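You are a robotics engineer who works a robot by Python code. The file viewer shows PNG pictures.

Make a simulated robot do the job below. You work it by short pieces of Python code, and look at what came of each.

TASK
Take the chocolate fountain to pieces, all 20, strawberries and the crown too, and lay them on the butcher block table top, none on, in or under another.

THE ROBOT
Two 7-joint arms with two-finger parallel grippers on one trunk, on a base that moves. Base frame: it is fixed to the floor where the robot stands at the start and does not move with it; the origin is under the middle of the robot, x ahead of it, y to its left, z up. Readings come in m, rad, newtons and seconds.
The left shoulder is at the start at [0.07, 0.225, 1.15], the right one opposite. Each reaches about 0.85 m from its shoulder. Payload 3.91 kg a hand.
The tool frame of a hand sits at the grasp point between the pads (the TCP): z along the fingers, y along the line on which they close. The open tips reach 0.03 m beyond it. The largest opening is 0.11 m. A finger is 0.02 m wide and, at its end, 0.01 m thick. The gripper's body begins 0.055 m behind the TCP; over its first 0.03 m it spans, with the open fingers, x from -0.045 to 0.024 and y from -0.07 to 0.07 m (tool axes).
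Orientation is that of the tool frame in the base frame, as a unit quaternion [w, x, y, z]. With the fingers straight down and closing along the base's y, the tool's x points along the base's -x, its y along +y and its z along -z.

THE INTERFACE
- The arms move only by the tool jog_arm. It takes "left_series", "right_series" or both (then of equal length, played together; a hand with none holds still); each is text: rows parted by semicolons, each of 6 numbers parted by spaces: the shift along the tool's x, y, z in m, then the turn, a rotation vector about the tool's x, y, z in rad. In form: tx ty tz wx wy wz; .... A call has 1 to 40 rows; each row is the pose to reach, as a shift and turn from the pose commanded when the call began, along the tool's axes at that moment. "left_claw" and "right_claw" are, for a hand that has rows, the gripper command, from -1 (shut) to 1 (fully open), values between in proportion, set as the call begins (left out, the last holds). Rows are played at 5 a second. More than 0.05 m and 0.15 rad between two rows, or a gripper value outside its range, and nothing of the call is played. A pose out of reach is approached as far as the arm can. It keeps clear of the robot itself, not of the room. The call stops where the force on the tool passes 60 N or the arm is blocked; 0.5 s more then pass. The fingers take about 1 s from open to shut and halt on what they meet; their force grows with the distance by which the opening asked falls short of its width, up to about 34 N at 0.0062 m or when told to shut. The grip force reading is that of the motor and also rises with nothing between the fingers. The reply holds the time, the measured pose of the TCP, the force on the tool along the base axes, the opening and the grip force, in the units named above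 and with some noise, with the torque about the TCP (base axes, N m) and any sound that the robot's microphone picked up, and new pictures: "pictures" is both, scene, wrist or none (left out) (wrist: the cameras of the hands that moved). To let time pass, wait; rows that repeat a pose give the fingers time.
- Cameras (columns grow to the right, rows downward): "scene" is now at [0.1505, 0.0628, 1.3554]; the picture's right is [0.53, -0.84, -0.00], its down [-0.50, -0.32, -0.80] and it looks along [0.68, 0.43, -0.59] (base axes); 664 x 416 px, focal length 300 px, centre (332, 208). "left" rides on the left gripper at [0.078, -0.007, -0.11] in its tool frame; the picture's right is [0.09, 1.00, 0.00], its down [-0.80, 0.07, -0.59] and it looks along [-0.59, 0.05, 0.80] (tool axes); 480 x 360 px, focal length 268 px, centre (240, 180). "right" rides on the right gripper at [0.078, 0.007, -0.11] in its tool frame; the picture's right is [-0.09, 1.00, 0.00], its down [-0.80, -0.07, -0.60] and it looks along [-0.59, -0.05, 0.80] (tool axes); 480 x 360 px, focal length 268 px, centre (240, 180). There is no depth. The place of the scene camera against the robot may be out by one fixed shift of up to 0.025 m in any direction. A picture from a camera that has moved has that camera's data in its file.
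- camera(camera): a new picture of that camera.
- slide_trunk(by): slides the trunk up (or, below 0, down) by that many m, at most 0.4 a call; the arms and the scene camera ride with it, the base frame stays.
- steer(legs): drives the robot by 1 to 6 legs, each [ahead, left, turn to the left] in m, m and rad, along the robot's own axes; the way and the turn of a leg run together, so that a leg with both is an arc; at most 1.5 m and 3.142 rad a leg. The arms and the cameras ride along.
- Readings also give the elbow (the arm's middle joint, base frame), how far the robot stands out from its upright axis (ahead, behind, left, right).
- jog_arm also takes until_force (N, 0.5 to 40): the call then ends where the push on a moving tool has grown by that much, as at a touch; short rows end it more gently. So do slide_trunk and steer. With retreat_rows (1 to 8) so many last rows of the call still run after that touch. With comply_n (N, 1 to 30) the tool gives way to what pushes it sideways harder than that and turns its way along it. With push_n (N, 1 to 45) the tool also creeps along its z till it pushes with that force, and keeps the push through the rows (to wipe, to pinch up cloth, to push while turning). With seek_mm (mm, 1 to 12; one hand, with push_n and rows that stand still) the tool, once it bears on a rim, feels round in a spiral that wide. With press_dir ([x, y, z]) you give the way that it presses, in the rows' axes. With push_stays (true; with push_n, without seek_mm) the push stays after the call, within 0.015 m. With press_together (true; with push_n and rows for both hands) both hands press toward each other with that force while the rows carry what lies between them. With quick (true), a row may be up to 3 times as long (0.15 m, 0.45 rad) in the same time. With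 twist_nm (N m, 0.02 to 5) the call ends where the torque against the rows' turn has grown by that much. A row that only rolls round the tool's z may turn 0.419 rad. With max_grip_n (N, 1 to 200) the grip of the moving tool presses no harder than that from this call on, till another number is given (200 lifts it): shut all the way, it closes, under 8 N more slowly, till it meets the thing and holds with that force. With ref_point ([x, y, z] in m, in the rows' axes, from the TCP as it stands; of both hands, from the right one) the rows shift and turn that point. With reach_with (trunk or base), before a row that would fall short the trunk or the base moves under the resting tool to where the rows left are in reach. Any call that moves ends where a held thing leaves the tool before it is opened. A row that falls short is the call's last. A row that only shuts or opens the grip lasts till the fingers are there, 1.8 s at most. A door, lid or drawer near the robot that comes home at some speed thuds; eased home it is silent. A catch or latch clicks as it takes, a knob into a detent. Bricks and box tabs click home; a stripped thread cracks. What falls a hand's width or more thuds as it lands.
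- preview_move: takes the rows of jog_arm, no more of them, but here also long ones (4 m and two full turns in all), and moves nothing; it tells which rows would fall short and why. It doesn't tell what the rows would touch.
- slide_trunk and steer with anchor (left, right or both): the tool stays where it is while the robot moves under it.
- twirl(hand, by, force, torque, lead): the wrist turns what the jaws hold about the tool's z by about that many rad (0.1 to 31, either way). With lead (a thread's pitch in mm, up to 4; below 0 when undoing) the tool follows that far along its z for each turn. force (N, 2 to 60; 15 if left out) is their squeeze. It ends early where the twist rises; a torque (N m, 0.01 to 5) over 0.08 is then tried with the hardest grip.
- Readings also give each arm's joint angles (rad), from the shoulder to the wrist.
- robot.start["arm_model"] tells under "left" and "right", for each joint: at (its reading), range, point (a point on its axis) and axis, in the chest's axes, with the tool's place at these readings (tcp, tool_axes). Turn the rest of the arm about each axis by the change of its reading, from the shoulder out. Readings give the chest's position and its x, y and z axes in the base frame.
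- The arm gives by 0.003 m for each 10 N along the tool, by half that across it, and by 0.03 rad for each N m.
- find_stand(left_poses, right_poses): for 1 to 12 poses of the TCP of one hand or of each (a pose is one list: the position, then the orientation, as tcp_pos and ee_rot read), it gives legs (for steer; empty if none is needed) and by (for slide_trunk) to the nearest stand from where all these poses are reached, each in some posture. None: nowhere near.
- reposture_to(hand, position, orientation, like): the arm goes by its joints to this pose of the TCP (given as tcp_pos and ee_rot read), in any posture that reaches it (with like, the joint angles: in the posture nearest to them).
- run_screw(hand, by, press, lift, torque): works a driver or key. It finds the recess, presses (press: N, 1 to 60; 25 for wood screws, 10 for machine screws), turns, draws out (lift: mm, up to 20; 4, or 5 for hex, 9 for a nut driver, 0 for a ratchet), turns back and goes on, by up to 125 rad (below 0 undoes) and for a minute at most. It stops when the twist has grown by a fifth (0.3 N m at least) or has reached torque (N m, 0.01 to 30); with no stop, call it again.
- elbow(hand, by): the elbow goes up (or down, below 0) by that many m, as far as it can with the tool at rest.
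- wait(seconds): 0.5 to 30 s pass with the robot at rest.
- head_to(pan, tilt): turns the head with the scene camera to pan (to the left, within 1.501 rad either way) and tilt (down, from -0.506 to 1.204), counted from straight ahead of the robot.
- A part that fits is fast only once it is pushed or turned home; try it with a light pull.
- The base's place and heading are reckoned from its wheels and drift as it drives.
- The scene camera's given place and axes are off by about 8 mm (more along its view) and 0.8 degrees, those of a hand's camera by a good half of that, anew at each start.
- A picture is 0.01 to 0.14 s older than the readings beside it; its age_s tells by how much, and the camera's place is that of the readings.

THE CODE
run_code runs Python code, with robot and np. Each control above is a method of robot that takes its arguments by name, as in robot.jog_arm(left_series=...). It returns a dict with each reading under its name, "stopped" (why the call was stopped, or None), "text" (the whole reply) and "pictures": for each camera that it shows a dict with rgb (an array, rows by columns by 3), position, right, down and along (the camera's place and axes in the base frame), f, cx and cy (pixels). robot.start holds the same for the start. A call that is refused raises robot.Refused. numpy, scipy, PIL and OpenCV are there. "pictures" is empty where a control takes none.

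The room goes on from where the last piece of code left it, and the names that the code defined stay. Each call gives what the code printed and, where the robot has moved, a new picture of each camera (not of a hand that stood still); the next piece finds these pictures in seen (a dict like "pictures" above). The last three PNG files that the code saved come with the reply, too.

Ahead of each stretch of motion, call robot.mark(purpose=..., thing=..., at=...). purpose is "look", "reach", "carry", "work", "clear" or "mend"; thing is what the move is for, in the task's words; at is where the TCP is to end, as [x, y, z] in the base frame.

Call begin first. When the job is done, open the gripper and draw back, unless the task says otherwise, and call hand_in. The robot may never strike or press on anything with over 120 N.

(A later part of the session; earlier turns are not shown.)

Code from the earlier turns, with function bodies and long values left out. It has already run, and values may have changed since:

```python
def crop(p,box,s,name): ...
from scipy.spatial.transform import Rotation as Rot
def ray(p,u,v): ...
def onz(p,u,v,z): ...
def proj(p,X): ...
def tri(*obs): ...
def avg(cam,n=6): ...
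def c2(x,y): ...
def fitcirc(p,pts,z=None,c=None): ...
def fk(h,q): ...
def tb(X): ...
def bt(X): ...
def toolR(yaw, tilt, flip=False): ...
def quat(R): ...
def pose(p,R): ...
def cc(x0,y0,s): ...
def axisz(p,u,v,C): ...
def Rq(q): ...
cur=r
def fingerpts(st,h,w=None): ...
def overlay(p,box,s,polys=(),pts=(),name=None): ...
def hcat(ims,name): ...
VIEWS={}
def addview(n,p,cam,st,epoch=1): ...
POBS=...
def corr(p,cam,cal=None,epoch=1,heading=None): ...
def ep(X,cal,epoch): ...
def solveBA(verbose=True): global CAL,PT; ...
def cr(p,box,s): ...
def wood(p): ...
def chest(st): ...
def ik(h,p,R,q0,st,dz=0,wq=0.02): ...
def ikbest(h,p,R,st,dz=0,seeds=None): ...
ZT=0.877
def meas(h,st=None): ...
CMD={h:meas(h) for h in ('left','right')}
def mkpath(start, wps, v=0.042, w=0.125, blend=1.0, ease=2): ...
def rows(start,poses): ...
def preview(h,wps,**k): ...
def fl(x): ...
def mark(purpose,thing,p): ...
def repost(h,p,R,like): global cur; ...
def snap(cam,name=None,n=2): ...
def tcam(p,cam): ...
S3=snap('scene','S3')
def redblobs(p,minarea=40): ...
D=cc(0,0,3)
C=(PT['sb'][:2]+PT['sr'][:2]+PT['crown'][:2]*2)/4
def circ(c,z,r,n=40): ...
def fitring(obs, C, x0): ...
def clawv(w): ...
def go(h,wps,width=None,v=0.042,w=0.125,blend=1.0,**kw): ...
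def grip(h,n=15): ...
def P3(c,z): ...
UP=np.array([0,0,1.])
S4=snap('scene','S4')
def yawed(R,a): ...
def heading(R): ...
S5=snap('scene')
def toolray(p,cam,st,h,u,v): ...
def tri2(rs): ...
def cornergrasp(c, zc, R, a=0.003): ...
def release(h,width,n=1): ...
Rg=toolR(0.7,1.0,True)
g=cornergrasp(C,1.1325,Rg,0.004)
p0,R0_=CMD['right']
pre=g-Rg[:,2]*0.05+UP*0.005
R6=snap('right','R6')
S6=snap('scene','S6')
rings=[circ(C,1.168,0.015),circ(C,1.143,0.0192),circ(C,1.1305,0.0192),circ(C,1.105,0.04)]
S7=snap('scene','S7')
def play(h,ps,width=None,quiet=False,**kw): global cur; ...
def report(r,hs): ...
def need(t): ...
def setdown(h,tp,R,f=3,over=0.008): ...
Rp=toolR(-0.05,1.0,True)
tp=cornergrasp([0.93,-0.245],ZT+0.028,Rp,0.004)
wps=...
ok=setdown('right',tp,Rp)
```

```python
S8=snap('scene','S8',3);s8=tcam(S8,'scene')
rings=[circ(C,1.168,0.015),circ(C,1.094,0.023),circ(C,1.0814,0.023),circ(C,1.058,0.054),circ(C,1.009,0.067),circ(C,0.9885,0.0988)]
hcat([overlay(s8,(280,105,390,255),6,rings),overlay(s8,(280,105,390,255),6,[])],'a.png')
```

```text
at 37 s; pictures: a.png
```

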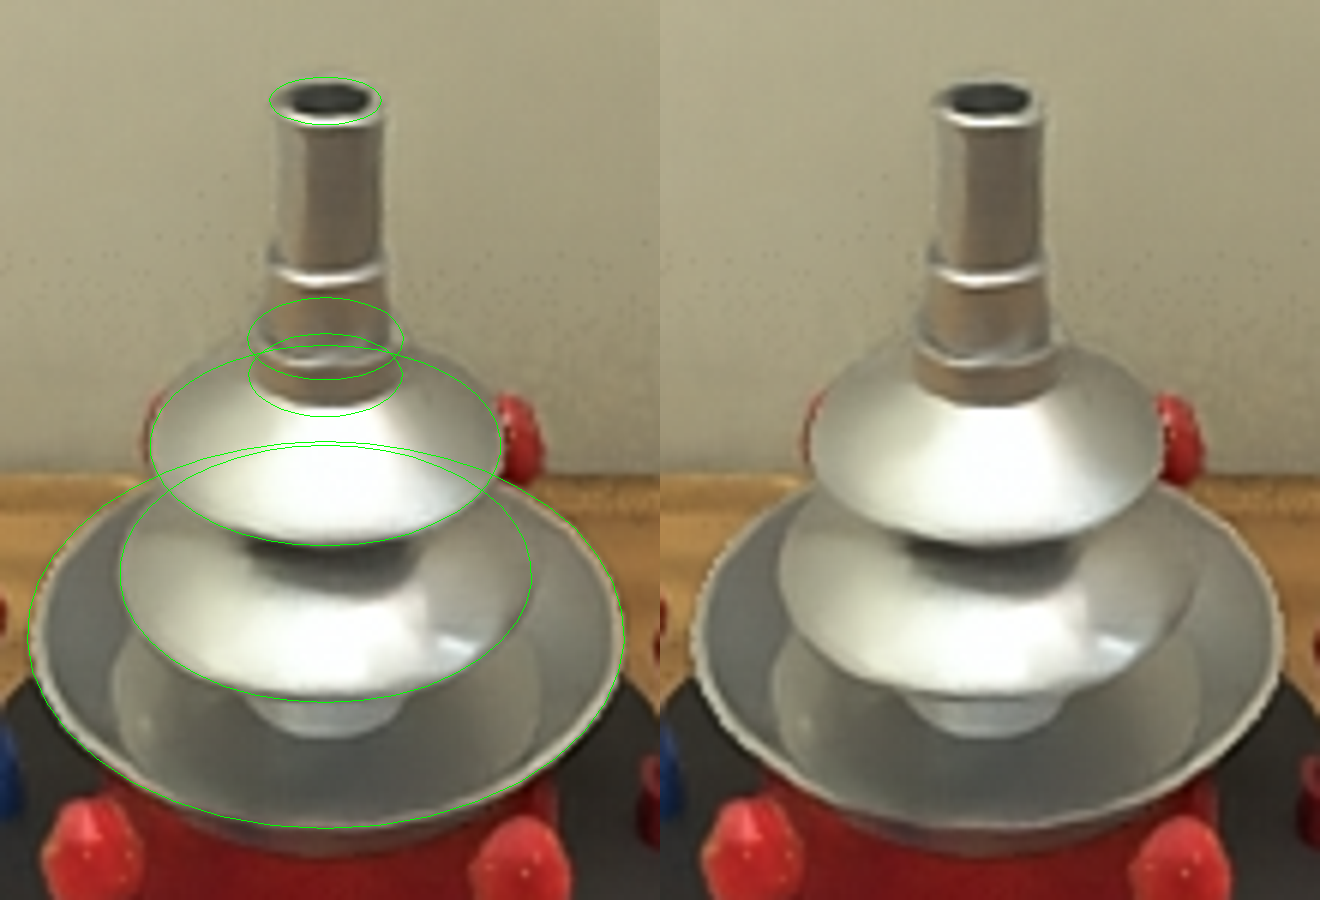

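```python
g=cornergrasp(C,1.0865,Rg,0.004);print(g)
p0,R0_=CMD['right']
mark('clear','small tier',p0-R0_[:,2]*0.04+UP*0.02)
release('right',0.07)
mark('reach','middle tier',g)
pre=g-Rg[:,2]*0.03+UP*0.003
wps=[(p0-R0_[:,2]*0.03+UP*0.025,R0_,0.03),(np.array([0.79,-0.12,1.08]),toolR(0.4,1.0,True)),(g-Rg[:,2]*0.09,Rg),(pre,Rg,0.03)]
need(preview('right',wps))
go('right',wps)
R9=snap('right','R9')
go('right',[(g,Rg,0.02)])
rings=[circ(C,1.168,0.015),circ(C,1.0975,0.0225),circ(C,1.0845,0.0225)]
R10=snap('right');S10=snap('scene')
hcat([overlay(tcam(R9,'right'),(160,60,320,260),4,rings),overlay(tcam(R10,'right'),(160,60,320,260),4,rings)],'a.png')
overlay(tcam(S10,'scene'),(295,100,395,200),8,rings,name='b.png')
```

```text
[0.7842 0.0923 1.1106]
right t=42.4 p [0.7658 0.0748 1.1313] err [ 0.9 -1.2  1.5] [-0.003  0.006 -0.   ] F [-0.2 -0.6 -0.2] M [ 0.01  0.02 -0.01] w 0.0701 g 0.0 q [ 2.08  0.76 -1.75  1.9  -0.73 -0.09 -1.02]
right t=43.7 p [0.7846 0.0917 1.1091] err [ 0.3 -0.6 -1.5] [ 0.006 -0.002 -0.002] F [-0.4 -0.6  0.3] M [ 0.02  0.01 -0.01] w 0.0701 g 0.3 q [ 2.02  0.7  -1.77  1.83 -0.67 -0.13 -1.05]
at 44 s; pictures: scene, right, a.png, b.png
```

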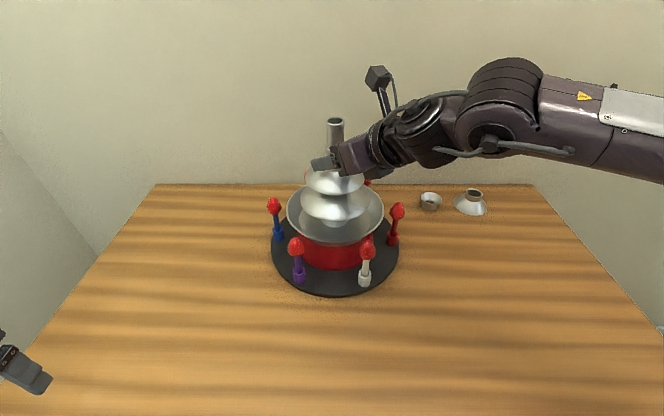

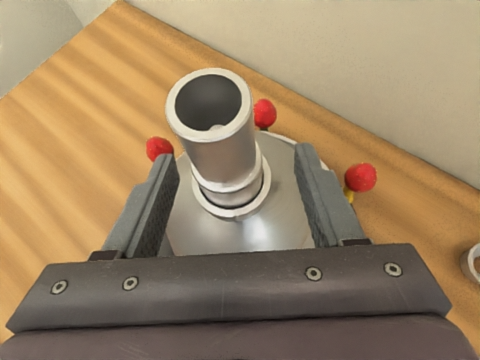

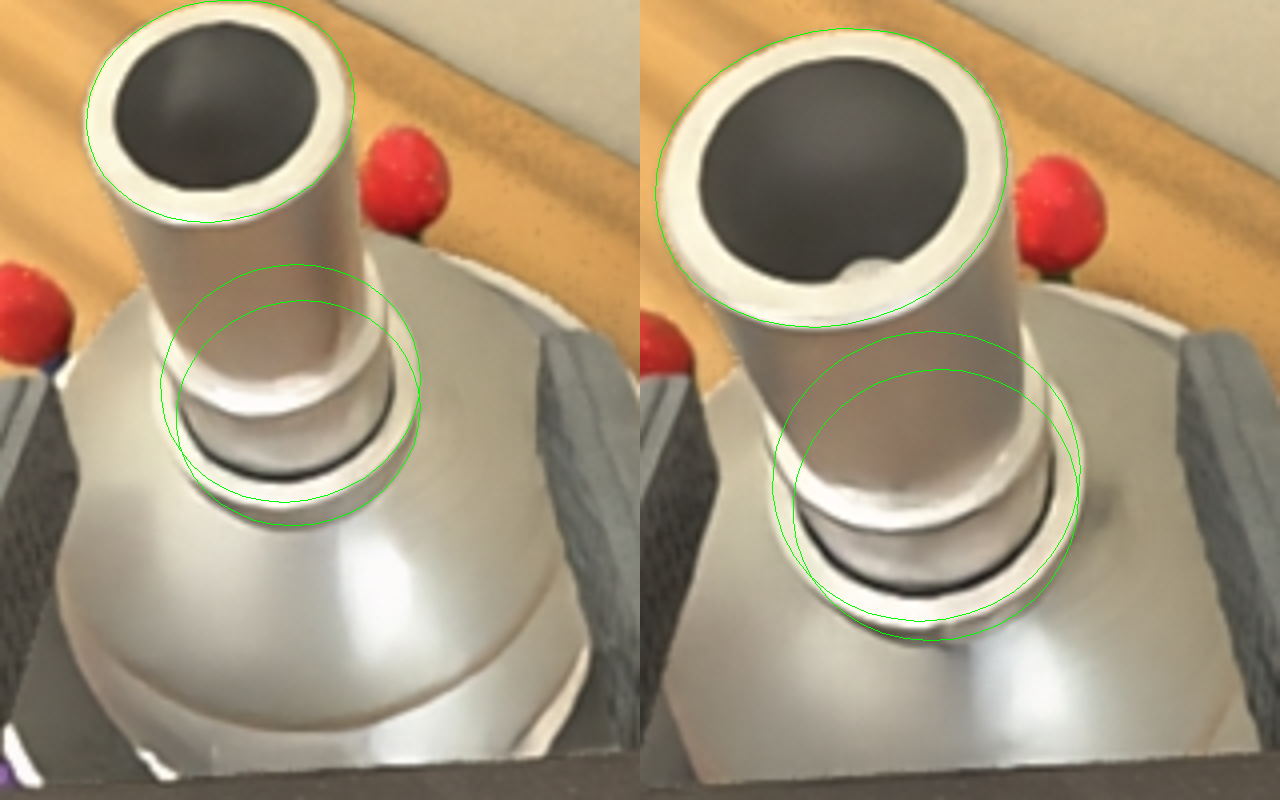

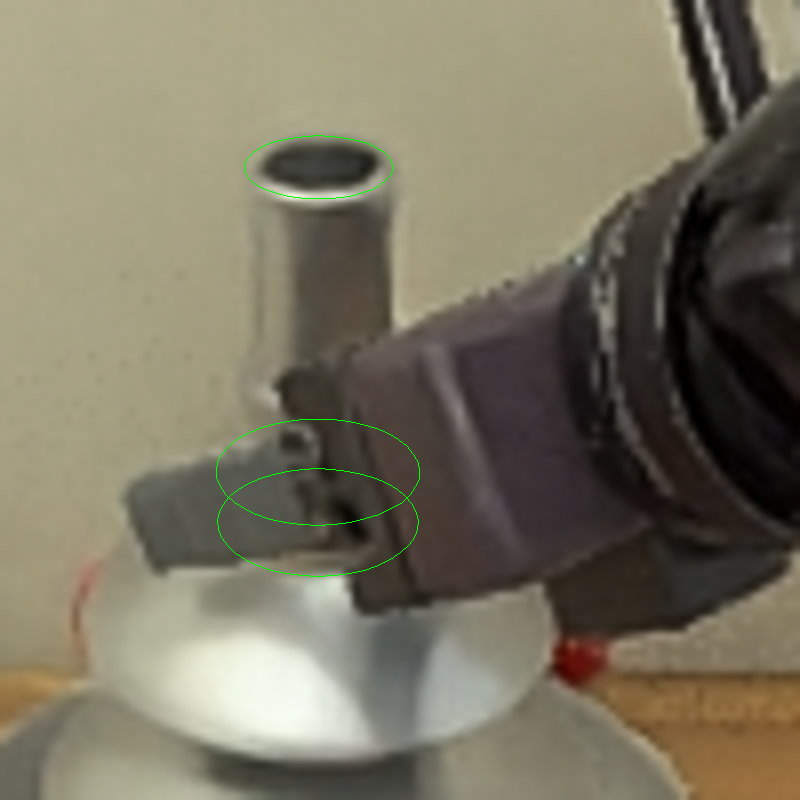

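```python
mark('work','middle tier',g+UP*0.13)
r=grip('right',20)
assert 0.040<r['right_width']<0.048
gm=CMD['right'][0].copy();Rm=CMD['right'][1]
r=go('right',[(gm+UP*0.03,Rm,0.012)],until_force=12)
assert r['stopped'] is None
Rp=toolR(-0.2,1.0,True)
tp=cornergrasp([0.89,-0.365],ZT+0.028,Rp,0.004);print(tp)
wps=[(gm+UP*0.09,Rm,0.022),(gm+UP*0.14,Rm,0.03),(np.array([0.81,-0.07,1.24]),toolR(0.4,1.0,True)),(tp+[-0.01,0.01,0.13],Rp),(tp+UP*0.009,Rp,0.03)]
need(preview('right',wps))
mark('carry','middle tier',tp)
go('right',wps)
ok=setdown('right',tp,Rp);print(ok)
S11=snap('scene','S11',3);s8=tcam(S11,'scene')
rings=[circ(C,1.168,0.015),circ(C,1.052,0.0255),circ(C,1.039,0.0255),circ(C,1.011,0.067),circ(C,0.9885,0.0988)]
hcat([overlay(s8,(280,105,390,255),6,rings),overlay(s8,(280,105,390,255),6,[])],'a.png')
```

```text
right t=45.0 p [0.7845 0.0928 1.1104] err [-0.1  1.2  1.3] [-0.005 -0.003  0.002] F [-1.   0.7  0.4] M [ 0.01 -0.07  0.03] w 0.044 g 13.9 q [ 2.02  0.69 -1.77  1.84 -0.67 -0.14 -1.05]
right t=46.8 p [0.7838 0.0909 1.1401] err [-0.6 -1.9 -0.3] [-0.001  0.003  0.003] F [ 0.1 -0.  -0.1] M [0.   0.01 0.  ] w 0.0441 g 20.0 q [ 2.07  0.68 -1.75  1.81 -0.72 -0.08 -1.03]
[ 0.8753 -0.362   0.9291]
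right t=52.6 p [ 0.8745 -0.3605  0.9371] err [-0.8  1.5 -1. ] [ 0.003 -0.004 -0.004] F [-0.2 -0.6 -1.3] M [-0.01  0.03  0.03] w 0.0441 g 20.6 q [ 1.78  1.15 -2.08  1.46 -0.36 -0.36 -1.17]
right t=54.0 p [ 0.8758 -0.361   0.9314] err [ 0.5  1.  10.3] [ 0.002 -0.005  0.002] F [ 0.4  0.2 -0.5] M [0.01 0.02 0.  ] w 0.0441 g 20.4 q [ 1.76  1.15 -2.08  1.45 -0.34 -0.35 -1.18]
  >> stopped in row 4 (right hand): the force on the tool changed by as much as was asked; the commanded pose now lies on the row's line, as far along as the tool got
True
at 54 s; pictures: scene, right, a.png
```

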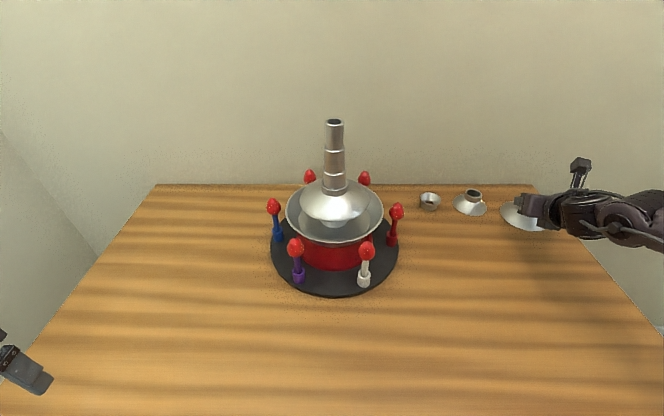

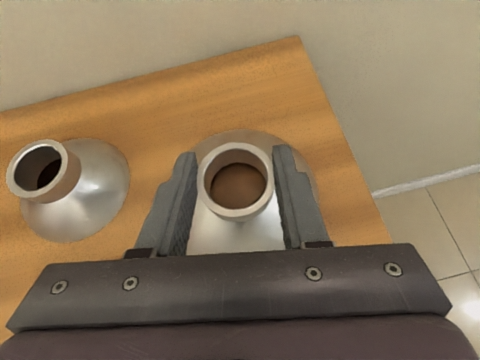

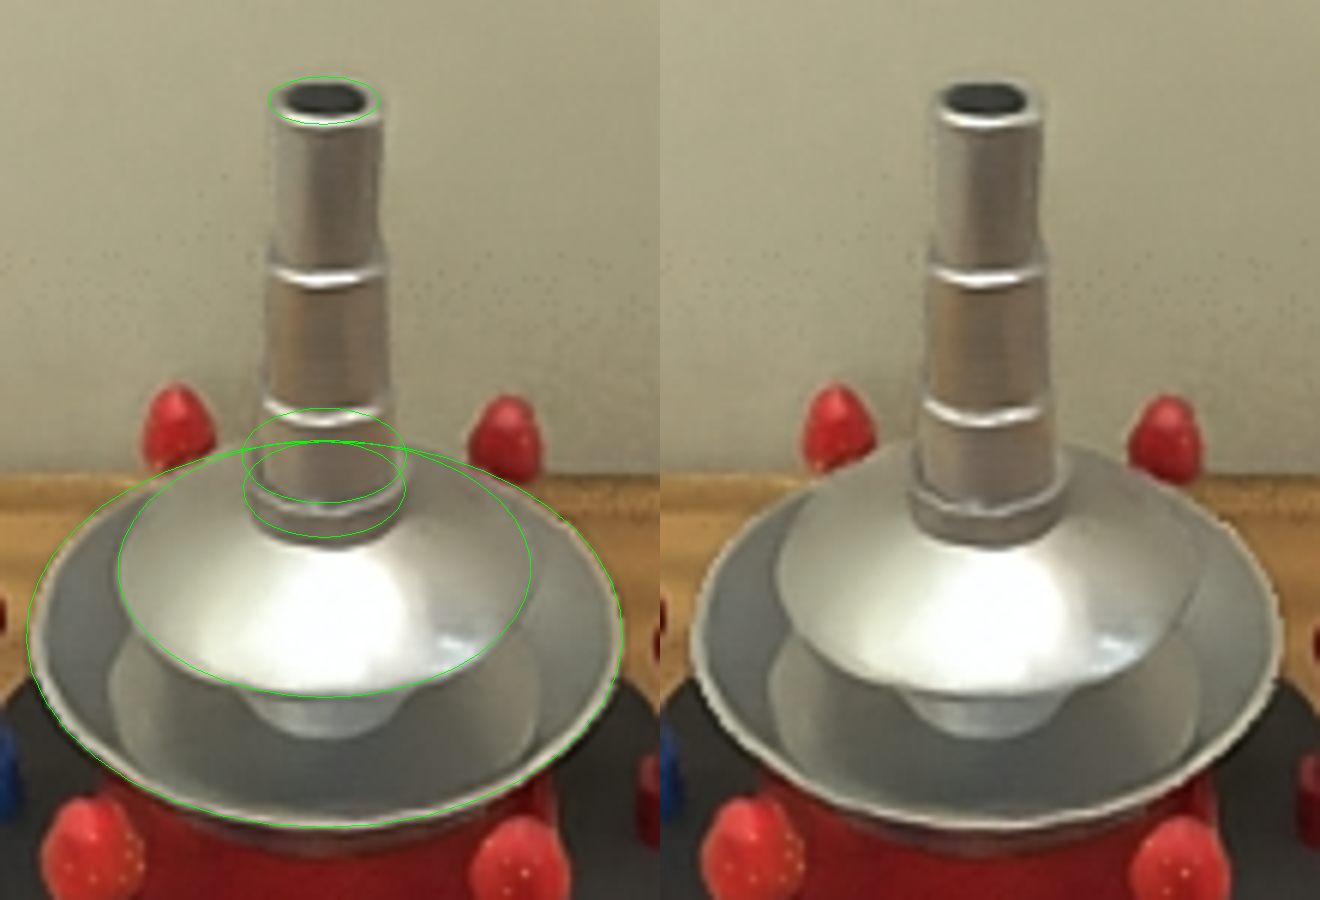

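```python
p0,R0_=CMD['right']
wait_r=np.array([0.72,-0.16,1.10])
mark('clear','middle tier',wait_r)
release('right',0.07)
wps=[(p0-R0_[:,2]*0.03+UP*0.025,R0_,0.03),(wait_r,toolR(0.4,1.0,True))]
need(preview('right',wps))
go('right',wps)
RgL=toolR(-0.7,1.0,True)
g=cornergrasp(C,1.039,RgL,0.004)
pre=g-RgL[:,2]*0.11
q0=np.array(cur['left_joint angles'])
q1,e,er,m,pts=ik('left',pre,RgL,np.array([2,0.8,-1.6,1.8,-0.8,0,-1.0]),cur);print(q1,e,er,m,pts[3])
cp,cR=chest(cur)
for s in np.linspace(0,1,9):
    a,b,pts=fk('left',q0+(q1-q0)*s);print(np.round(tb(cR@a+cp),3),np.round(tb(cR@b[:,2]),2),np.round(tb(cR@pts[3]+cp),2))
```

```text
right t=57.9 p [ 0.7214 -0.1597  1.1001] err [1.4 0.3 0.1] [-0.006  0.012 -0.003] F [ 0.3 -0.7  1.1] M [ 0.02 -0.02 -0.03] w 0.0702 g 0.0 q [ 2.08  1.45 -1.74  2.17 -0.88 -0.1  -1.21]
[ 1.9079  1.015  -1.5252  2.1232 -0.8577 -0.1223 -1.0929] 3.2049903308008706e-06 1.797920604284556e-05 0.3900505930719129 [0.4166 0.565  1.2103]
[0.47  0.516 1.   ] [-0. -0. -1.] [0.19 0.55 1.34]
[0.505 0.501 0.988] [ 0.16 -0.12 -0.98] [0.17 0.58 1.29]
[0.545 0.475 0.983] [ 0.3  -0.23 -0.93] [0.18 0.6  1.24]
[0.589 0.437 0.988] [ 0.4  -0.33 -0.85] [0.21 0.61 1.2 ]
[0.63  0.391 1.003] [ 0.48 -0.41 -0.77] [0.24 0.62 1.17]
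[0.665 0.337 1.027] [ 0.53 -0.48 -0.7 ] [0.29 0.62 1.15]
[0.691 0.28  1.058] [ 0.57 -0.52 -0.64] [0.34 0.61 1.16]
[0.706 0.224 1.091] [ 0.6  -0.54 -0.58] [0.38 0.59 1.18]
[0.713 0.171 1.122] [ 0.64 -0.54 -0.54] [0.42 0.56 1.21]
at 58 s; pictures: scene, right
```

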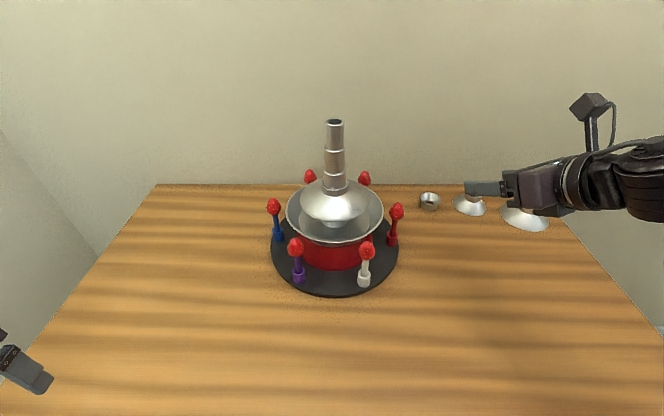

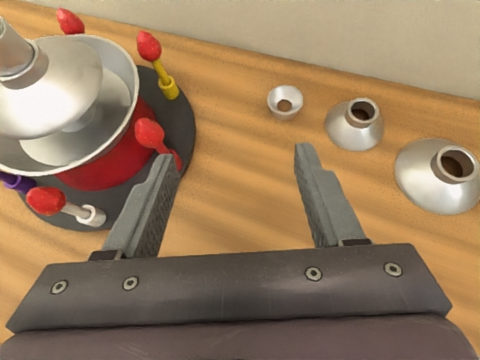

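```python
R12=snap('right','R12')
pre=g-RgL[:,2]*0.14
q1,e,er,m,pts=ik('left',pre,RgL,q1,cur)
mark('reach','large tier',g)
r=repost('left',pre,RgL,q1)
CMD['left']=meas('left')
L13=snap('left','L13',3);S13=snap('scene','S13')
print(redblobs(L13));print(redblobs(R12))
PT['sy']=2*P3(C,0.9835)-PT['sp'];PT['sg']=2*P3(C,0.9835)-PT['sw']
keys=['sw','sp','sb','sr','sy','sg']
print({k:np.round(proj(tcam(L13,'left'),PT[k]),1) for k in keys});print({k:np.round(proj(tcam(R12,'right'),PT[k]),1) for k in keys})
rings=[circ(C,1.168,0.015),circ(C,1.049,0.0255),circ(C,1.0365,0.0255),circ(C,0.9885,0.0988)]
overlay(tcam(L13,'left'),(80,0,400,260),4,rings,[PT[k] for k in keys],name='a.png')
overlay(tcam(R12,'right'),(0,0,240,260),4,rings,[PT[k] for k in keys],name='b.png')
```

```text
left t=62.5 p [0.6955 0.1877 1.138 ] err [ 1.4  0.2 -0.7] [-0.001  0.    -0.001] F [ 0.1  0.3 -0.2] M [ 0.01  0.02 -0.02] w 0.11 g 0.0 q [ 1.86  1.08 -1.38  2.18 -0.95 -0.08 -1.08]
[([150.0, 82.8], [24, 28, 467]), ([319.3, 81.2], [22, 26, 377]), ([330.9, 170.1], [14, 24, 233]), ([146.3, 177.4], [26, 28, 513]), ([232.1, 205.0], [19, 6, 81]), ([247.4, 224.9], [28, 20, 452])]
[([70.7, 23.3], [26, 25, 441]), ([148.4, 46.7], [24, 30, 544]), ([120.1, 159.0], [126, 77, 3169]), ([46.4, 200.0], [39, 28, 855])]
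{'sw': array([333.3, 168.4]), 'sp': array([244.5, 228. ]), 'sb': array([140.2, 175. ]), 'sr': array([315. ,  81.1]), 'sy': array([229.9,  43.4]), 'sg': array([145.7,  81. ])}
{'sw': array([ 47.1, 200.1]), 'sp': array([-38.2, 160. ]), 'sb': array([-14.1,  71.9]), 'sr': array([148.9, 133. ]), 'sy': array([150.2,  45.9]), 'sg': array([72. , 23.1])}
at 62 s; pictures: scene, left, a.png, b.png
```

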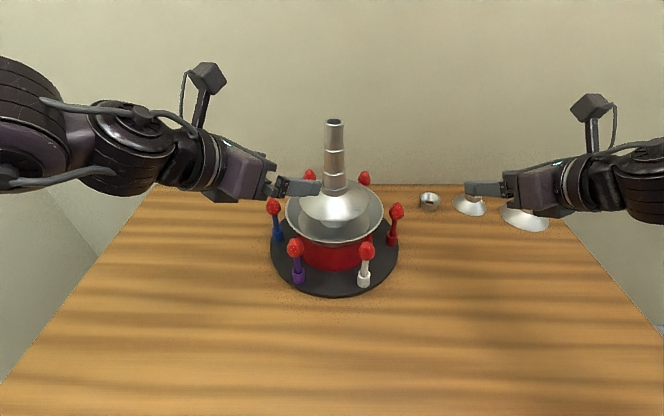

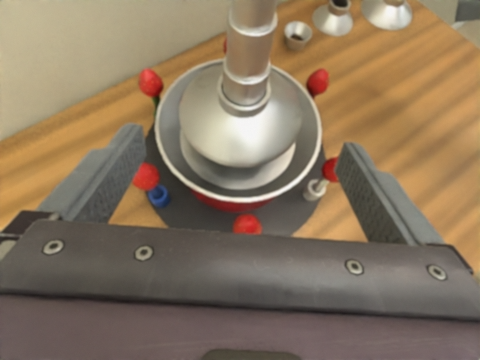

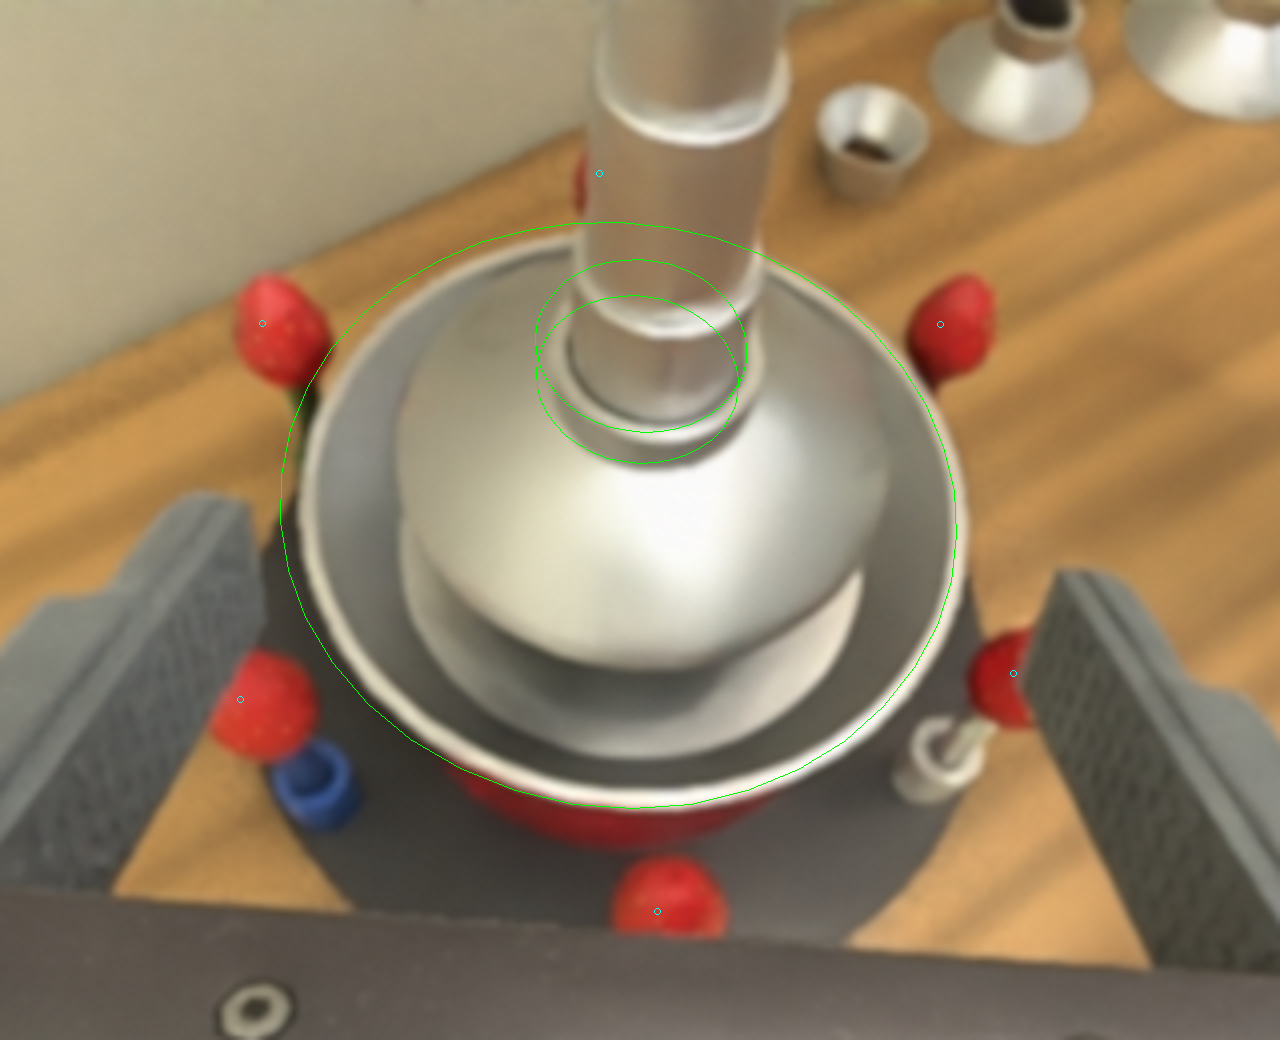

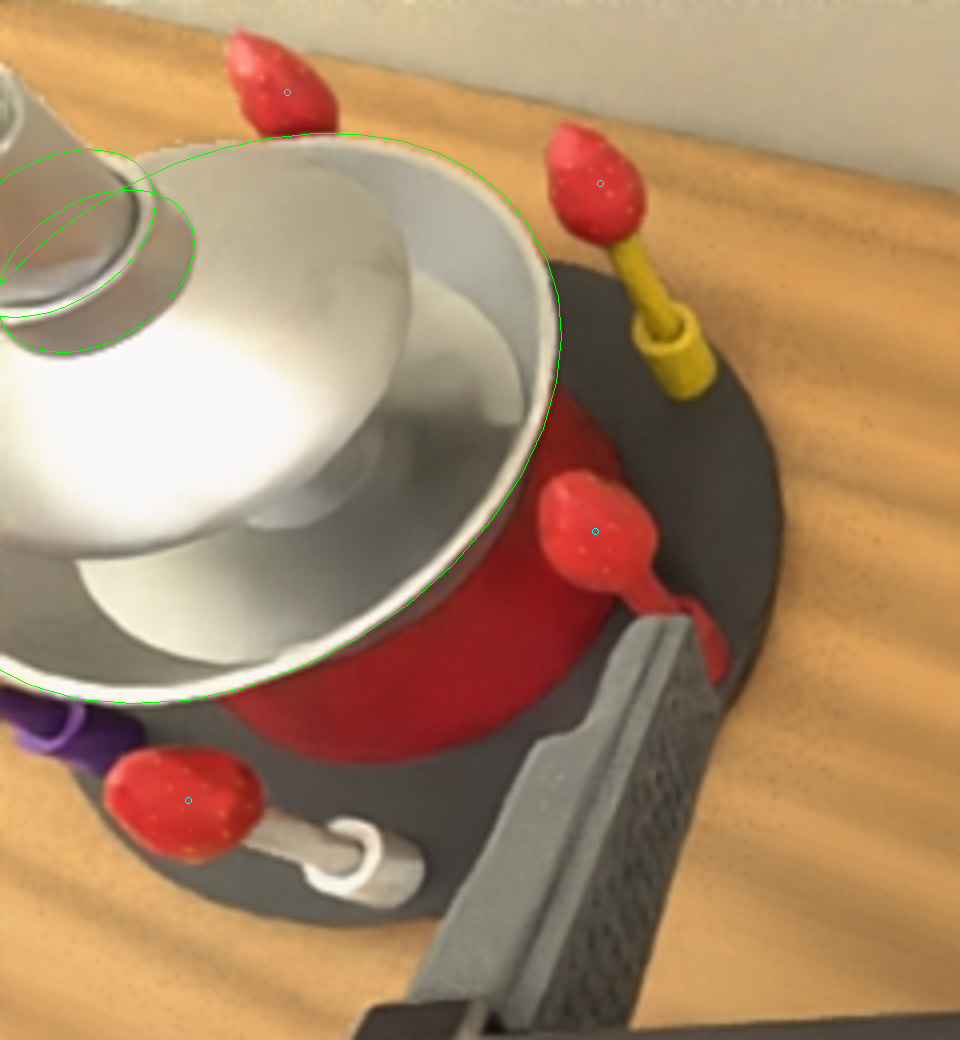

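```python
F=cc(80,0,4);G=cc(0,0,4)
POBS['sg']=[('L13',*F(281,330)),('R12',*G(283,90)),('R4',120+571/4,60+245/4),('R6',140+604/5,60+292/5)]
POBS['sy']=[('R12',*G(595,185)),('R3',*D(961,371)),('S11',280+507/6,105+441/6)]
POBS['sr']+=[('L13',*F(951,326)),('R12',*G(597,532))]
POBS['sb']+=[('L13',*F(262,706))]
POBS['sp']+=[('L13',*F(669,912))]
POBS['sw']+=[('R12',*G(184,803))]
POBS['cw']+=[('R12',*G(343,856)),('L13',*F(947,752))]
POBS['coltop']=[('R6',140+445/5,60+309/5),('R9',160+219/4,60+111/4),('S11',280+327/6,105+100/6),('S8',280+329/6,105+100/6)]
POBS['col1']=[('R12',*G(62,237)),('L13',*F(655,354))]
del POBS['col1']
solveBA()
C=(PT['sb'][:2]+PT['sr'][:2]+PT['sw'][:2]+PT['sg'][:2]+PT['sp'][:2]+PT['sy'][:2])/6;print(C)
rings=[circ(C,1.168,0.015),circ(C,1.049,0.0255),circ(C,1.0365,0.0255),circ(C,0.9885,0.0988)]
overlay(tcam(L13,'left'),(80,0,400,260),4,rings,[PT[k] for k in keys],name='a.png')
```

```text
R2 right [ 0.3 -1.3]; R2 right [0.5 0.4]; R2 right [-0.3 -1.2]; R2 right [-0.3  1.4]; L2 left [ 0.2 -0.4]; L2 left [0.4 1.5]; L2 left [ 0.2 -1.3]; L2 left [-0.6  0.5]; S2 right [-1.2 -0.5]; S2 right [-0.7  0.6]; S2 right [-0.8  0.4]; S2 left [-1.2 -0. ]; S2 left [-1.7  1. ]; S0 left [-0.1  0.7]; S0 left [-1.4  1.3]; S1 right [ 1.4 -1.8]; S1 right [2.7 0.6]; S1 right [ 2.9 -0. ]; S1 left [ 1.7 -0.7]; S1 left [1.5 0.3]; S3 right [-1.1  2.1]; S3 right [-0.4  1.9]; sw R2 [0.5 0.1]; sw S2 [ 0.3 -0.6]; sw S0 [-0.2  0.3]; sw S1 [0.  0.4]; sw R3 [-0.   0.9]; sw R12 [ 0.2 -0.4]; sp S2 [-0.1 -0.6]; sp S0 [-0.1 -0. ]; sp S1 [ 0.7 -0.2]; sp R3 [-0.3  0.1]; sp L13 [-0.1  0.3]; sb S2 [ 0.3 -0.1]; sb S0 [0.2 0.2]; sb S1 [0.2 0.7]; sb R3 [-0.   0.9]; sb L13 [-0.9 -0.3]; sr S2 [-0.  -0.6]; sr S0 [-0.1  0. ]; sr R3 [0.2 0.8]; sr L13 [-0.2 -0. ]; sr R12 [-0.3 -0.2]; cw R2 [-0.  -0.3]; cw S2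 [-0.3 -0.4]; cw R12 [ 0.1 -0. ]; cw L13 [ 0.1 -0. ]; FR R2 [-1.  -0.2]; FR R0 [-0.3 -0.5]; FR S1 [-0.3 -0.2]; FR S0 [-0.9 -0.6]; FL L2 [-0.   0.1]; FL S0 [-0.   0.3]; BR S2 [-0.6  0. ]; BR S0 [0.7 0.2]; BL S2 [-0.  0.]; BL S0 [ 0. -0.]; crown S2 [-0.7 -0.2]; crown S0 [ 0.2 -0.1]; crown R3 [0.2 0.2]; cp R3 [-0.1 -0.1]; cp S2 [0.1 0.1]; sg L13 [ 0.1 -0.4]; sg R12 [-0.1  0.4]; sg R4 [-0.4 -0.7]; sg R6 [0.3 0.4]; sy R12 [-0.1 -0.3]; sy R3 [0.4 0.3]; sy S11 [-0.4  0.5]; coltop R6 [ 0.2 -0.1]; coltop R9 [-0.1  0.2]; coltop S11 [-0.1 -0.2]; coltop S8 [-0.2 -0.1]; 
cost 44.82455176152867 cal [-0.005   0.0003  0.0231 -0.0043  0.0048 -0.0078 -0.0176 -0.0041  0.0032
  0.0052 -0.0108 -0.0043 -0.0078 -0.0068 -0.0007  0.001  -0.0022  0.005
  0.0033 -0.0119 -0.0031  0.0016  0.0049 -0.0021 -0.0014]
sw [0.6832 0.0453 0.9843]
sp [0.6901 0.1692 0.9846]
sb [0.7995 0.2239 0.9853]
sr [ 0.7873 -0.0224  0.984 ]
cw [0.6833 0.0457 0.9183]
FR [ 0.4575 -0.4526  0.8767]
FL [0.4564 0.6079 0.877 ]
BR [ 1.0258 -0.4544  0.8771]
BL [1.0277 0.611  0.877 ]
crown [0.7956 0.1017 1.1829]
cp [0.6901 0.169  0.9182]
sg [0.9032 0.1557 0.9863]
sy [0.8973 0.0337 0.9851]
coltop [0.7947 0.1011 1.1688]
[0.7934 0.1009]
at 62 s; pictures: a.png
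```

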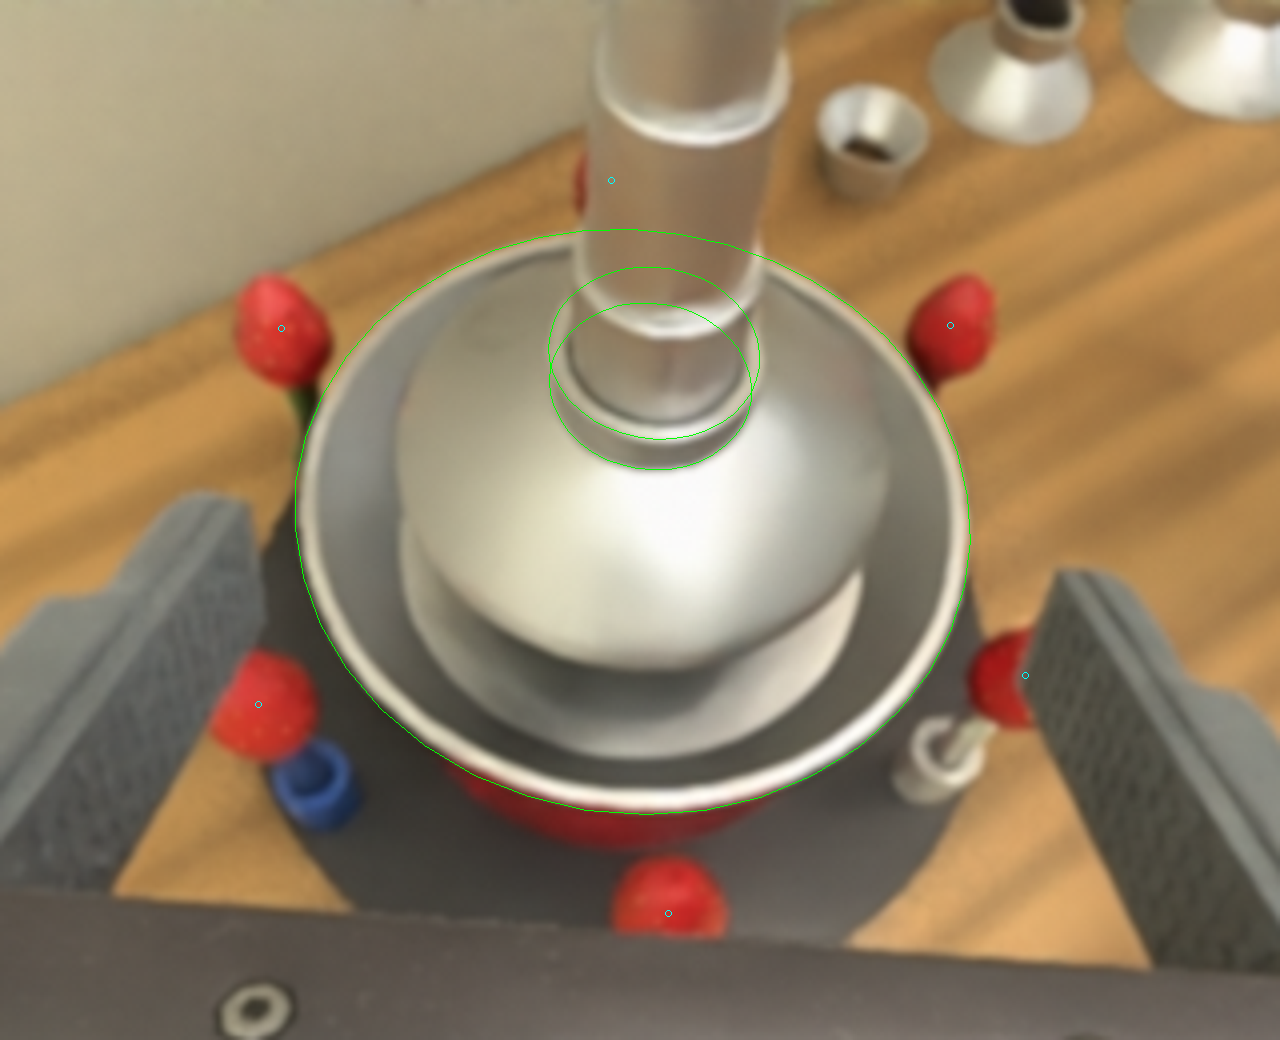

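```python
C=np.array([0.794,0.101])
g=cornergrasp(C,1.039,RgL,0.004)
mark('reach','large tier',g)
wps=[(g-RgL[:,2]*0.04+UP*0.002,RgL),(g,RgL,0.02)]
need(preview('left',wps))
go('left',wps,width=0.078)
L14=snap('left','L14')
overlay(tcam(L14,'left'),(120,0,380,260),4,rings,name='a.png')
```

```text
left t=64.2 p [0.7801 0.1093 1.063 ] err [-2.5 -1.3 -0.1] [ 0.001  0.004 -0.003] F [0.2 0.2 0.7] M [-0.01  0.    0.01] w 0.078 g 0.0 q [ 1.72  0.75 -1.54  1.86 -0.74 -0.26 -1.23]
at 64 s; pictures: scene, left, a.png
```

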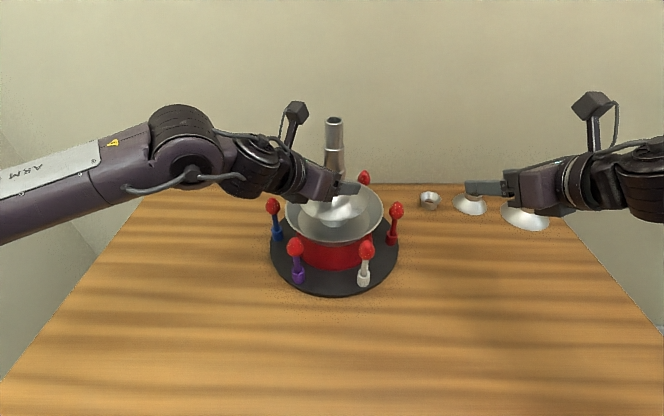

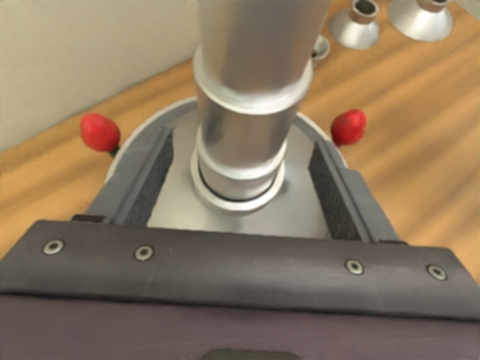

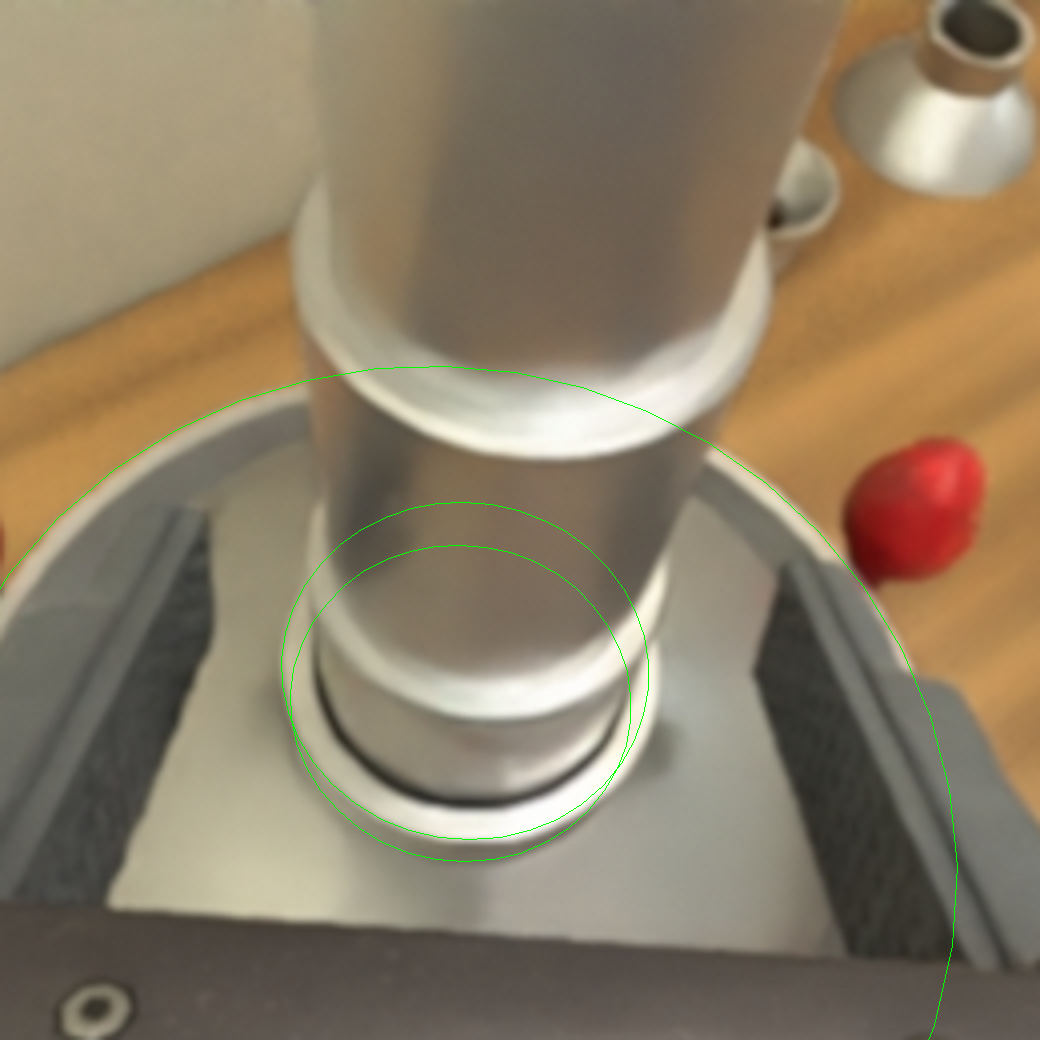

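```python
def gripat(h,p,R,n=15,rowsn=7): return play(h,[(p,R)]*rowsn,0.0,max_grip_n=n)
mark('work','large tier',g+UP*0.17)
gm=CMD['left'][0]+0.0015*np.array([0.644,0.765,0])
r=gripat('left',gm,RgL,20)
assert 0.046<r['left_width']<0.054
gm=CMD['left'][0].copy();Rm=CMD['left'][1]
r=go('left',[(gm+UP*0.04,Rm,0.012)],until_force=12)
assert r['stopped'] is None
Rp=toolR(-0.05,1.0,True)
tp=cornergrasp([0.925,0.36],ZT+0.030,Rp,0.004);print(tp)
wps=[(gm+UP*0.12,Rm,0.022),(gm+UP*0.19,Rm,0.03),(np.array([0.82,0.25,1.25]),toolR(-0.4,1.0,True)),(tp+[-0.01,0.0,0.15],Rp),(tp+UP*0.010,Rp,0.03)]
need(preview('left',wps))
mark('carry','large tier',tp)
go('left',wps)
ok=setdown('left',tp,Rp);print(ok)
S15=snap('scene','S15',3);s8=tcam(S15,'scene')
rings=[circ(C,1.168,0.015),circ(C,1.128,0.0175),circ(C,1.082,0.02),circ(C,0.9885,0.0988)]
hcat([overlay(s8,(280,105,390,255),6,rings),overlay(s8,(280,105,390,255),6,[])],'a.png')
```

```text
left t=65.7 p [0.7819 0.1109 1.0641] err [0.9 0.4 1.1] [0.    0.    0.007] F [ 0.9 -0.1 -0.2] M [ 0.04 -0.02  0.02] w 0.0512 g 19.4 q [ 1.71  0.75 -1.54  1.86 -0.74 -0.26 -1.22]
left t=67.9 p [0.7809 0.1122 1.103 ] err [-0.9  1.3 -1.1] [-0.002 -0.002  0.002] F [-1.5  0.1 -1. ] M [ 0.01  0.04 -0.05] w 0.051 g 19.3 q [ 1.78  0.74 -1.49  1.84 -0.83 -0.21 -1.18]
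[0.91   0.3607 0.9311]
left t=73.4 p [0.9132 0.3605 0.9421] err [ 3.1 -0.3  1. ] [ 0.002 -0.002 -0.003] F [ 0.3  0.4 -1.5] M [-0.02  0.04  0.02] w 0.051 g 19.4 q [ 1.53  0.89 -1.71  1.48 -0.45 -0.45 -1.27]
left t=74.9 p [0.9111 0.3599 0.9347] err [ 1.1 -0.9 11.6] [ 0.004 -0.003 -0.002] F [-0.3  0.3 -0.3] M [-0.   -0.01 -0.02] w 0.051 g 19.0 q [ 1.51  0.88 -1.72  1.48 -0.43 -0.46 -1.28]
  >> stopped in row 5 (left hand): the force on the tool changed by as much as was asked; the commanded pose now lies on the row's line, as far along as the tool got
True
at 75 s; pictures: scene, left, a.png
```

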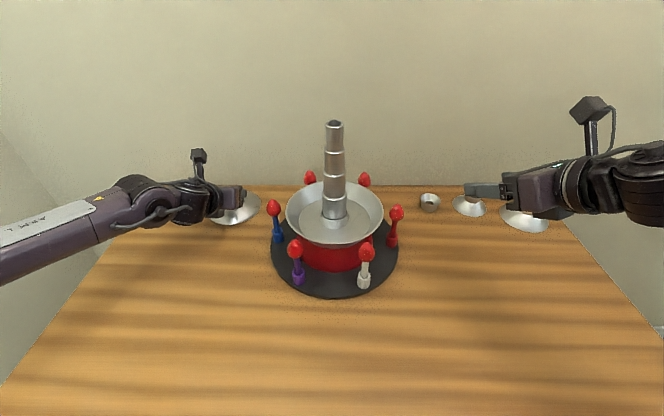

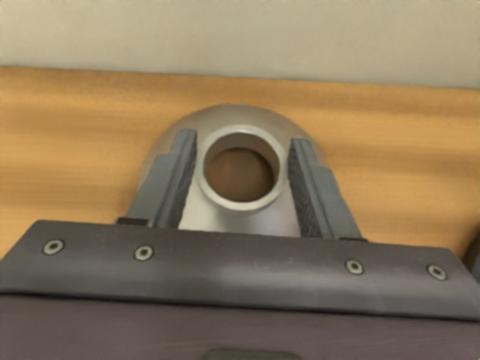

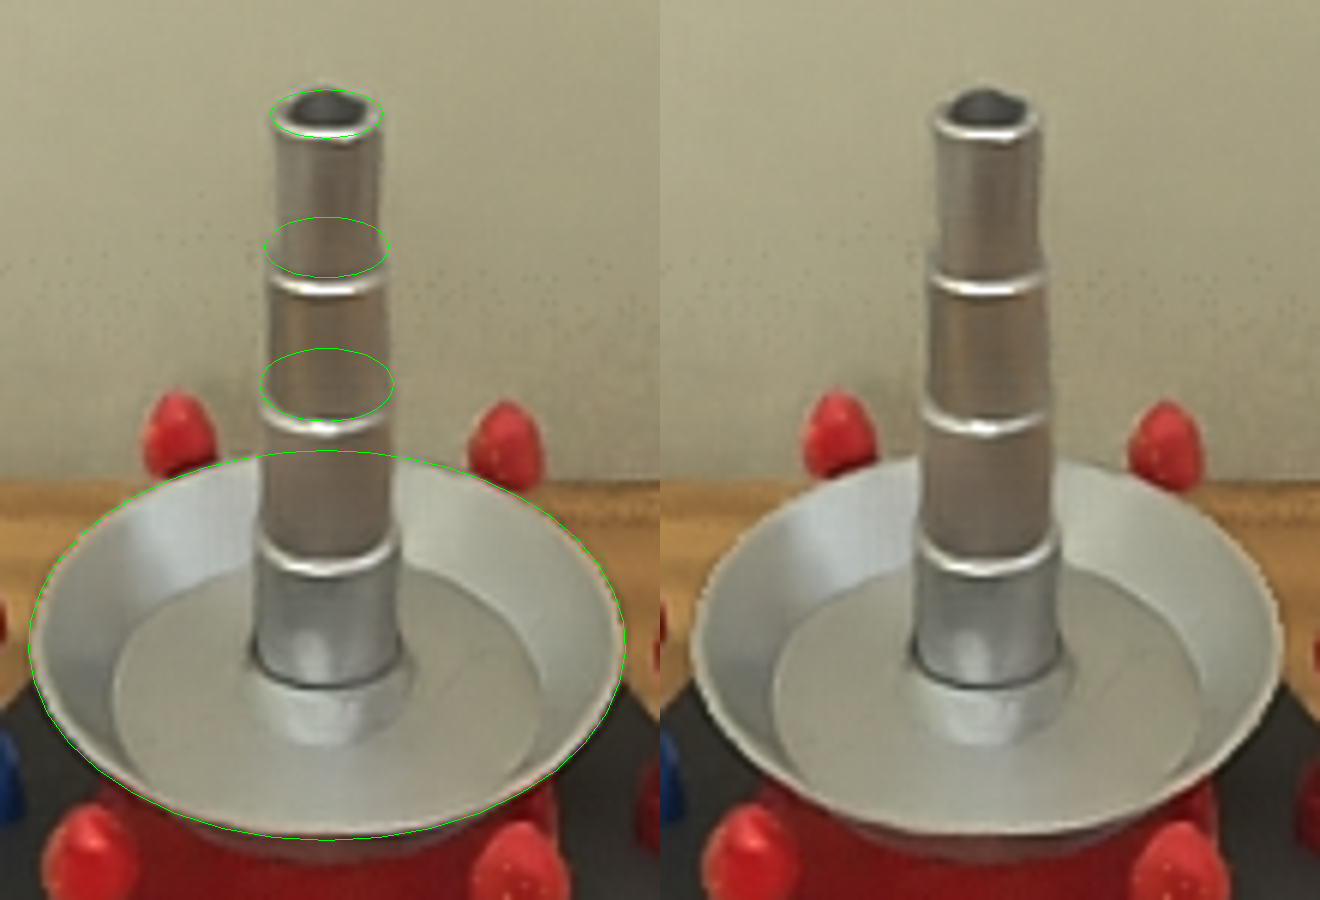

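```python
Rc=toolR(-0.7,1.2,True)
g=P3(C,1.056)-Rc[:,2]*0.012
p0,R0_=CMD['left']
mark('clear','large tier',p0-R0_[:,2]*0.04+UP*0.02)
release('left',0.075)
mark('reach','column',g)
wps=[(p0-R0_[:,2]*0.03+UP*0.03,R0_,0.03),(np.array([0.77,0.29,1.08]),toolR(-0.4,1.1,True)),(g-Rc[:,2]*0.09,Rc),(g-Rc[:,2]*0.04,Rc,0.03)]
need(preview('left',wps+[(g,Rc),(g+UP*0.23,Rc)]))
go('left',wps)
go('left',[(g,Rc,0.02)])
L16=snap('left')
overlay(tcam(L16,'left'),(120,0,380,260),4,[circ(C,1.078,0.02),circ(C,1.03,0.0235)],name='a.png')
p,R=CMD['left'];print(R.T@(P3(C,1.056)-p))
```

```text
left t=78.8 p [0.7577 0.1335 1.0754] err [0.7 1.3 0.6] [-0.002  0.     0.003] F [ 0.  -0.2 -0.3] M [-0.03  0.01  0.02] w 0.0751 g 0.1 q [ 1.66  0.95 -1.59  2.06 -0.44 -0.36 -1.35]
left t=80.8 p [0.7844 0.107  1.0587] err [-1.  -1.2 -1.6] [-0.001  0.     0.006] F [-0.6 -0.5  0.6] M [ 0.03 -0.01  0.01] w 0.0751 g 0.0 q [ 1.61  0.83 -1.61  1.93 -0.39 -0.37 -1.39]
[ 0.0015 -0.0015  0.0114]
at 81 s; pictures: scene, left, a.png
```

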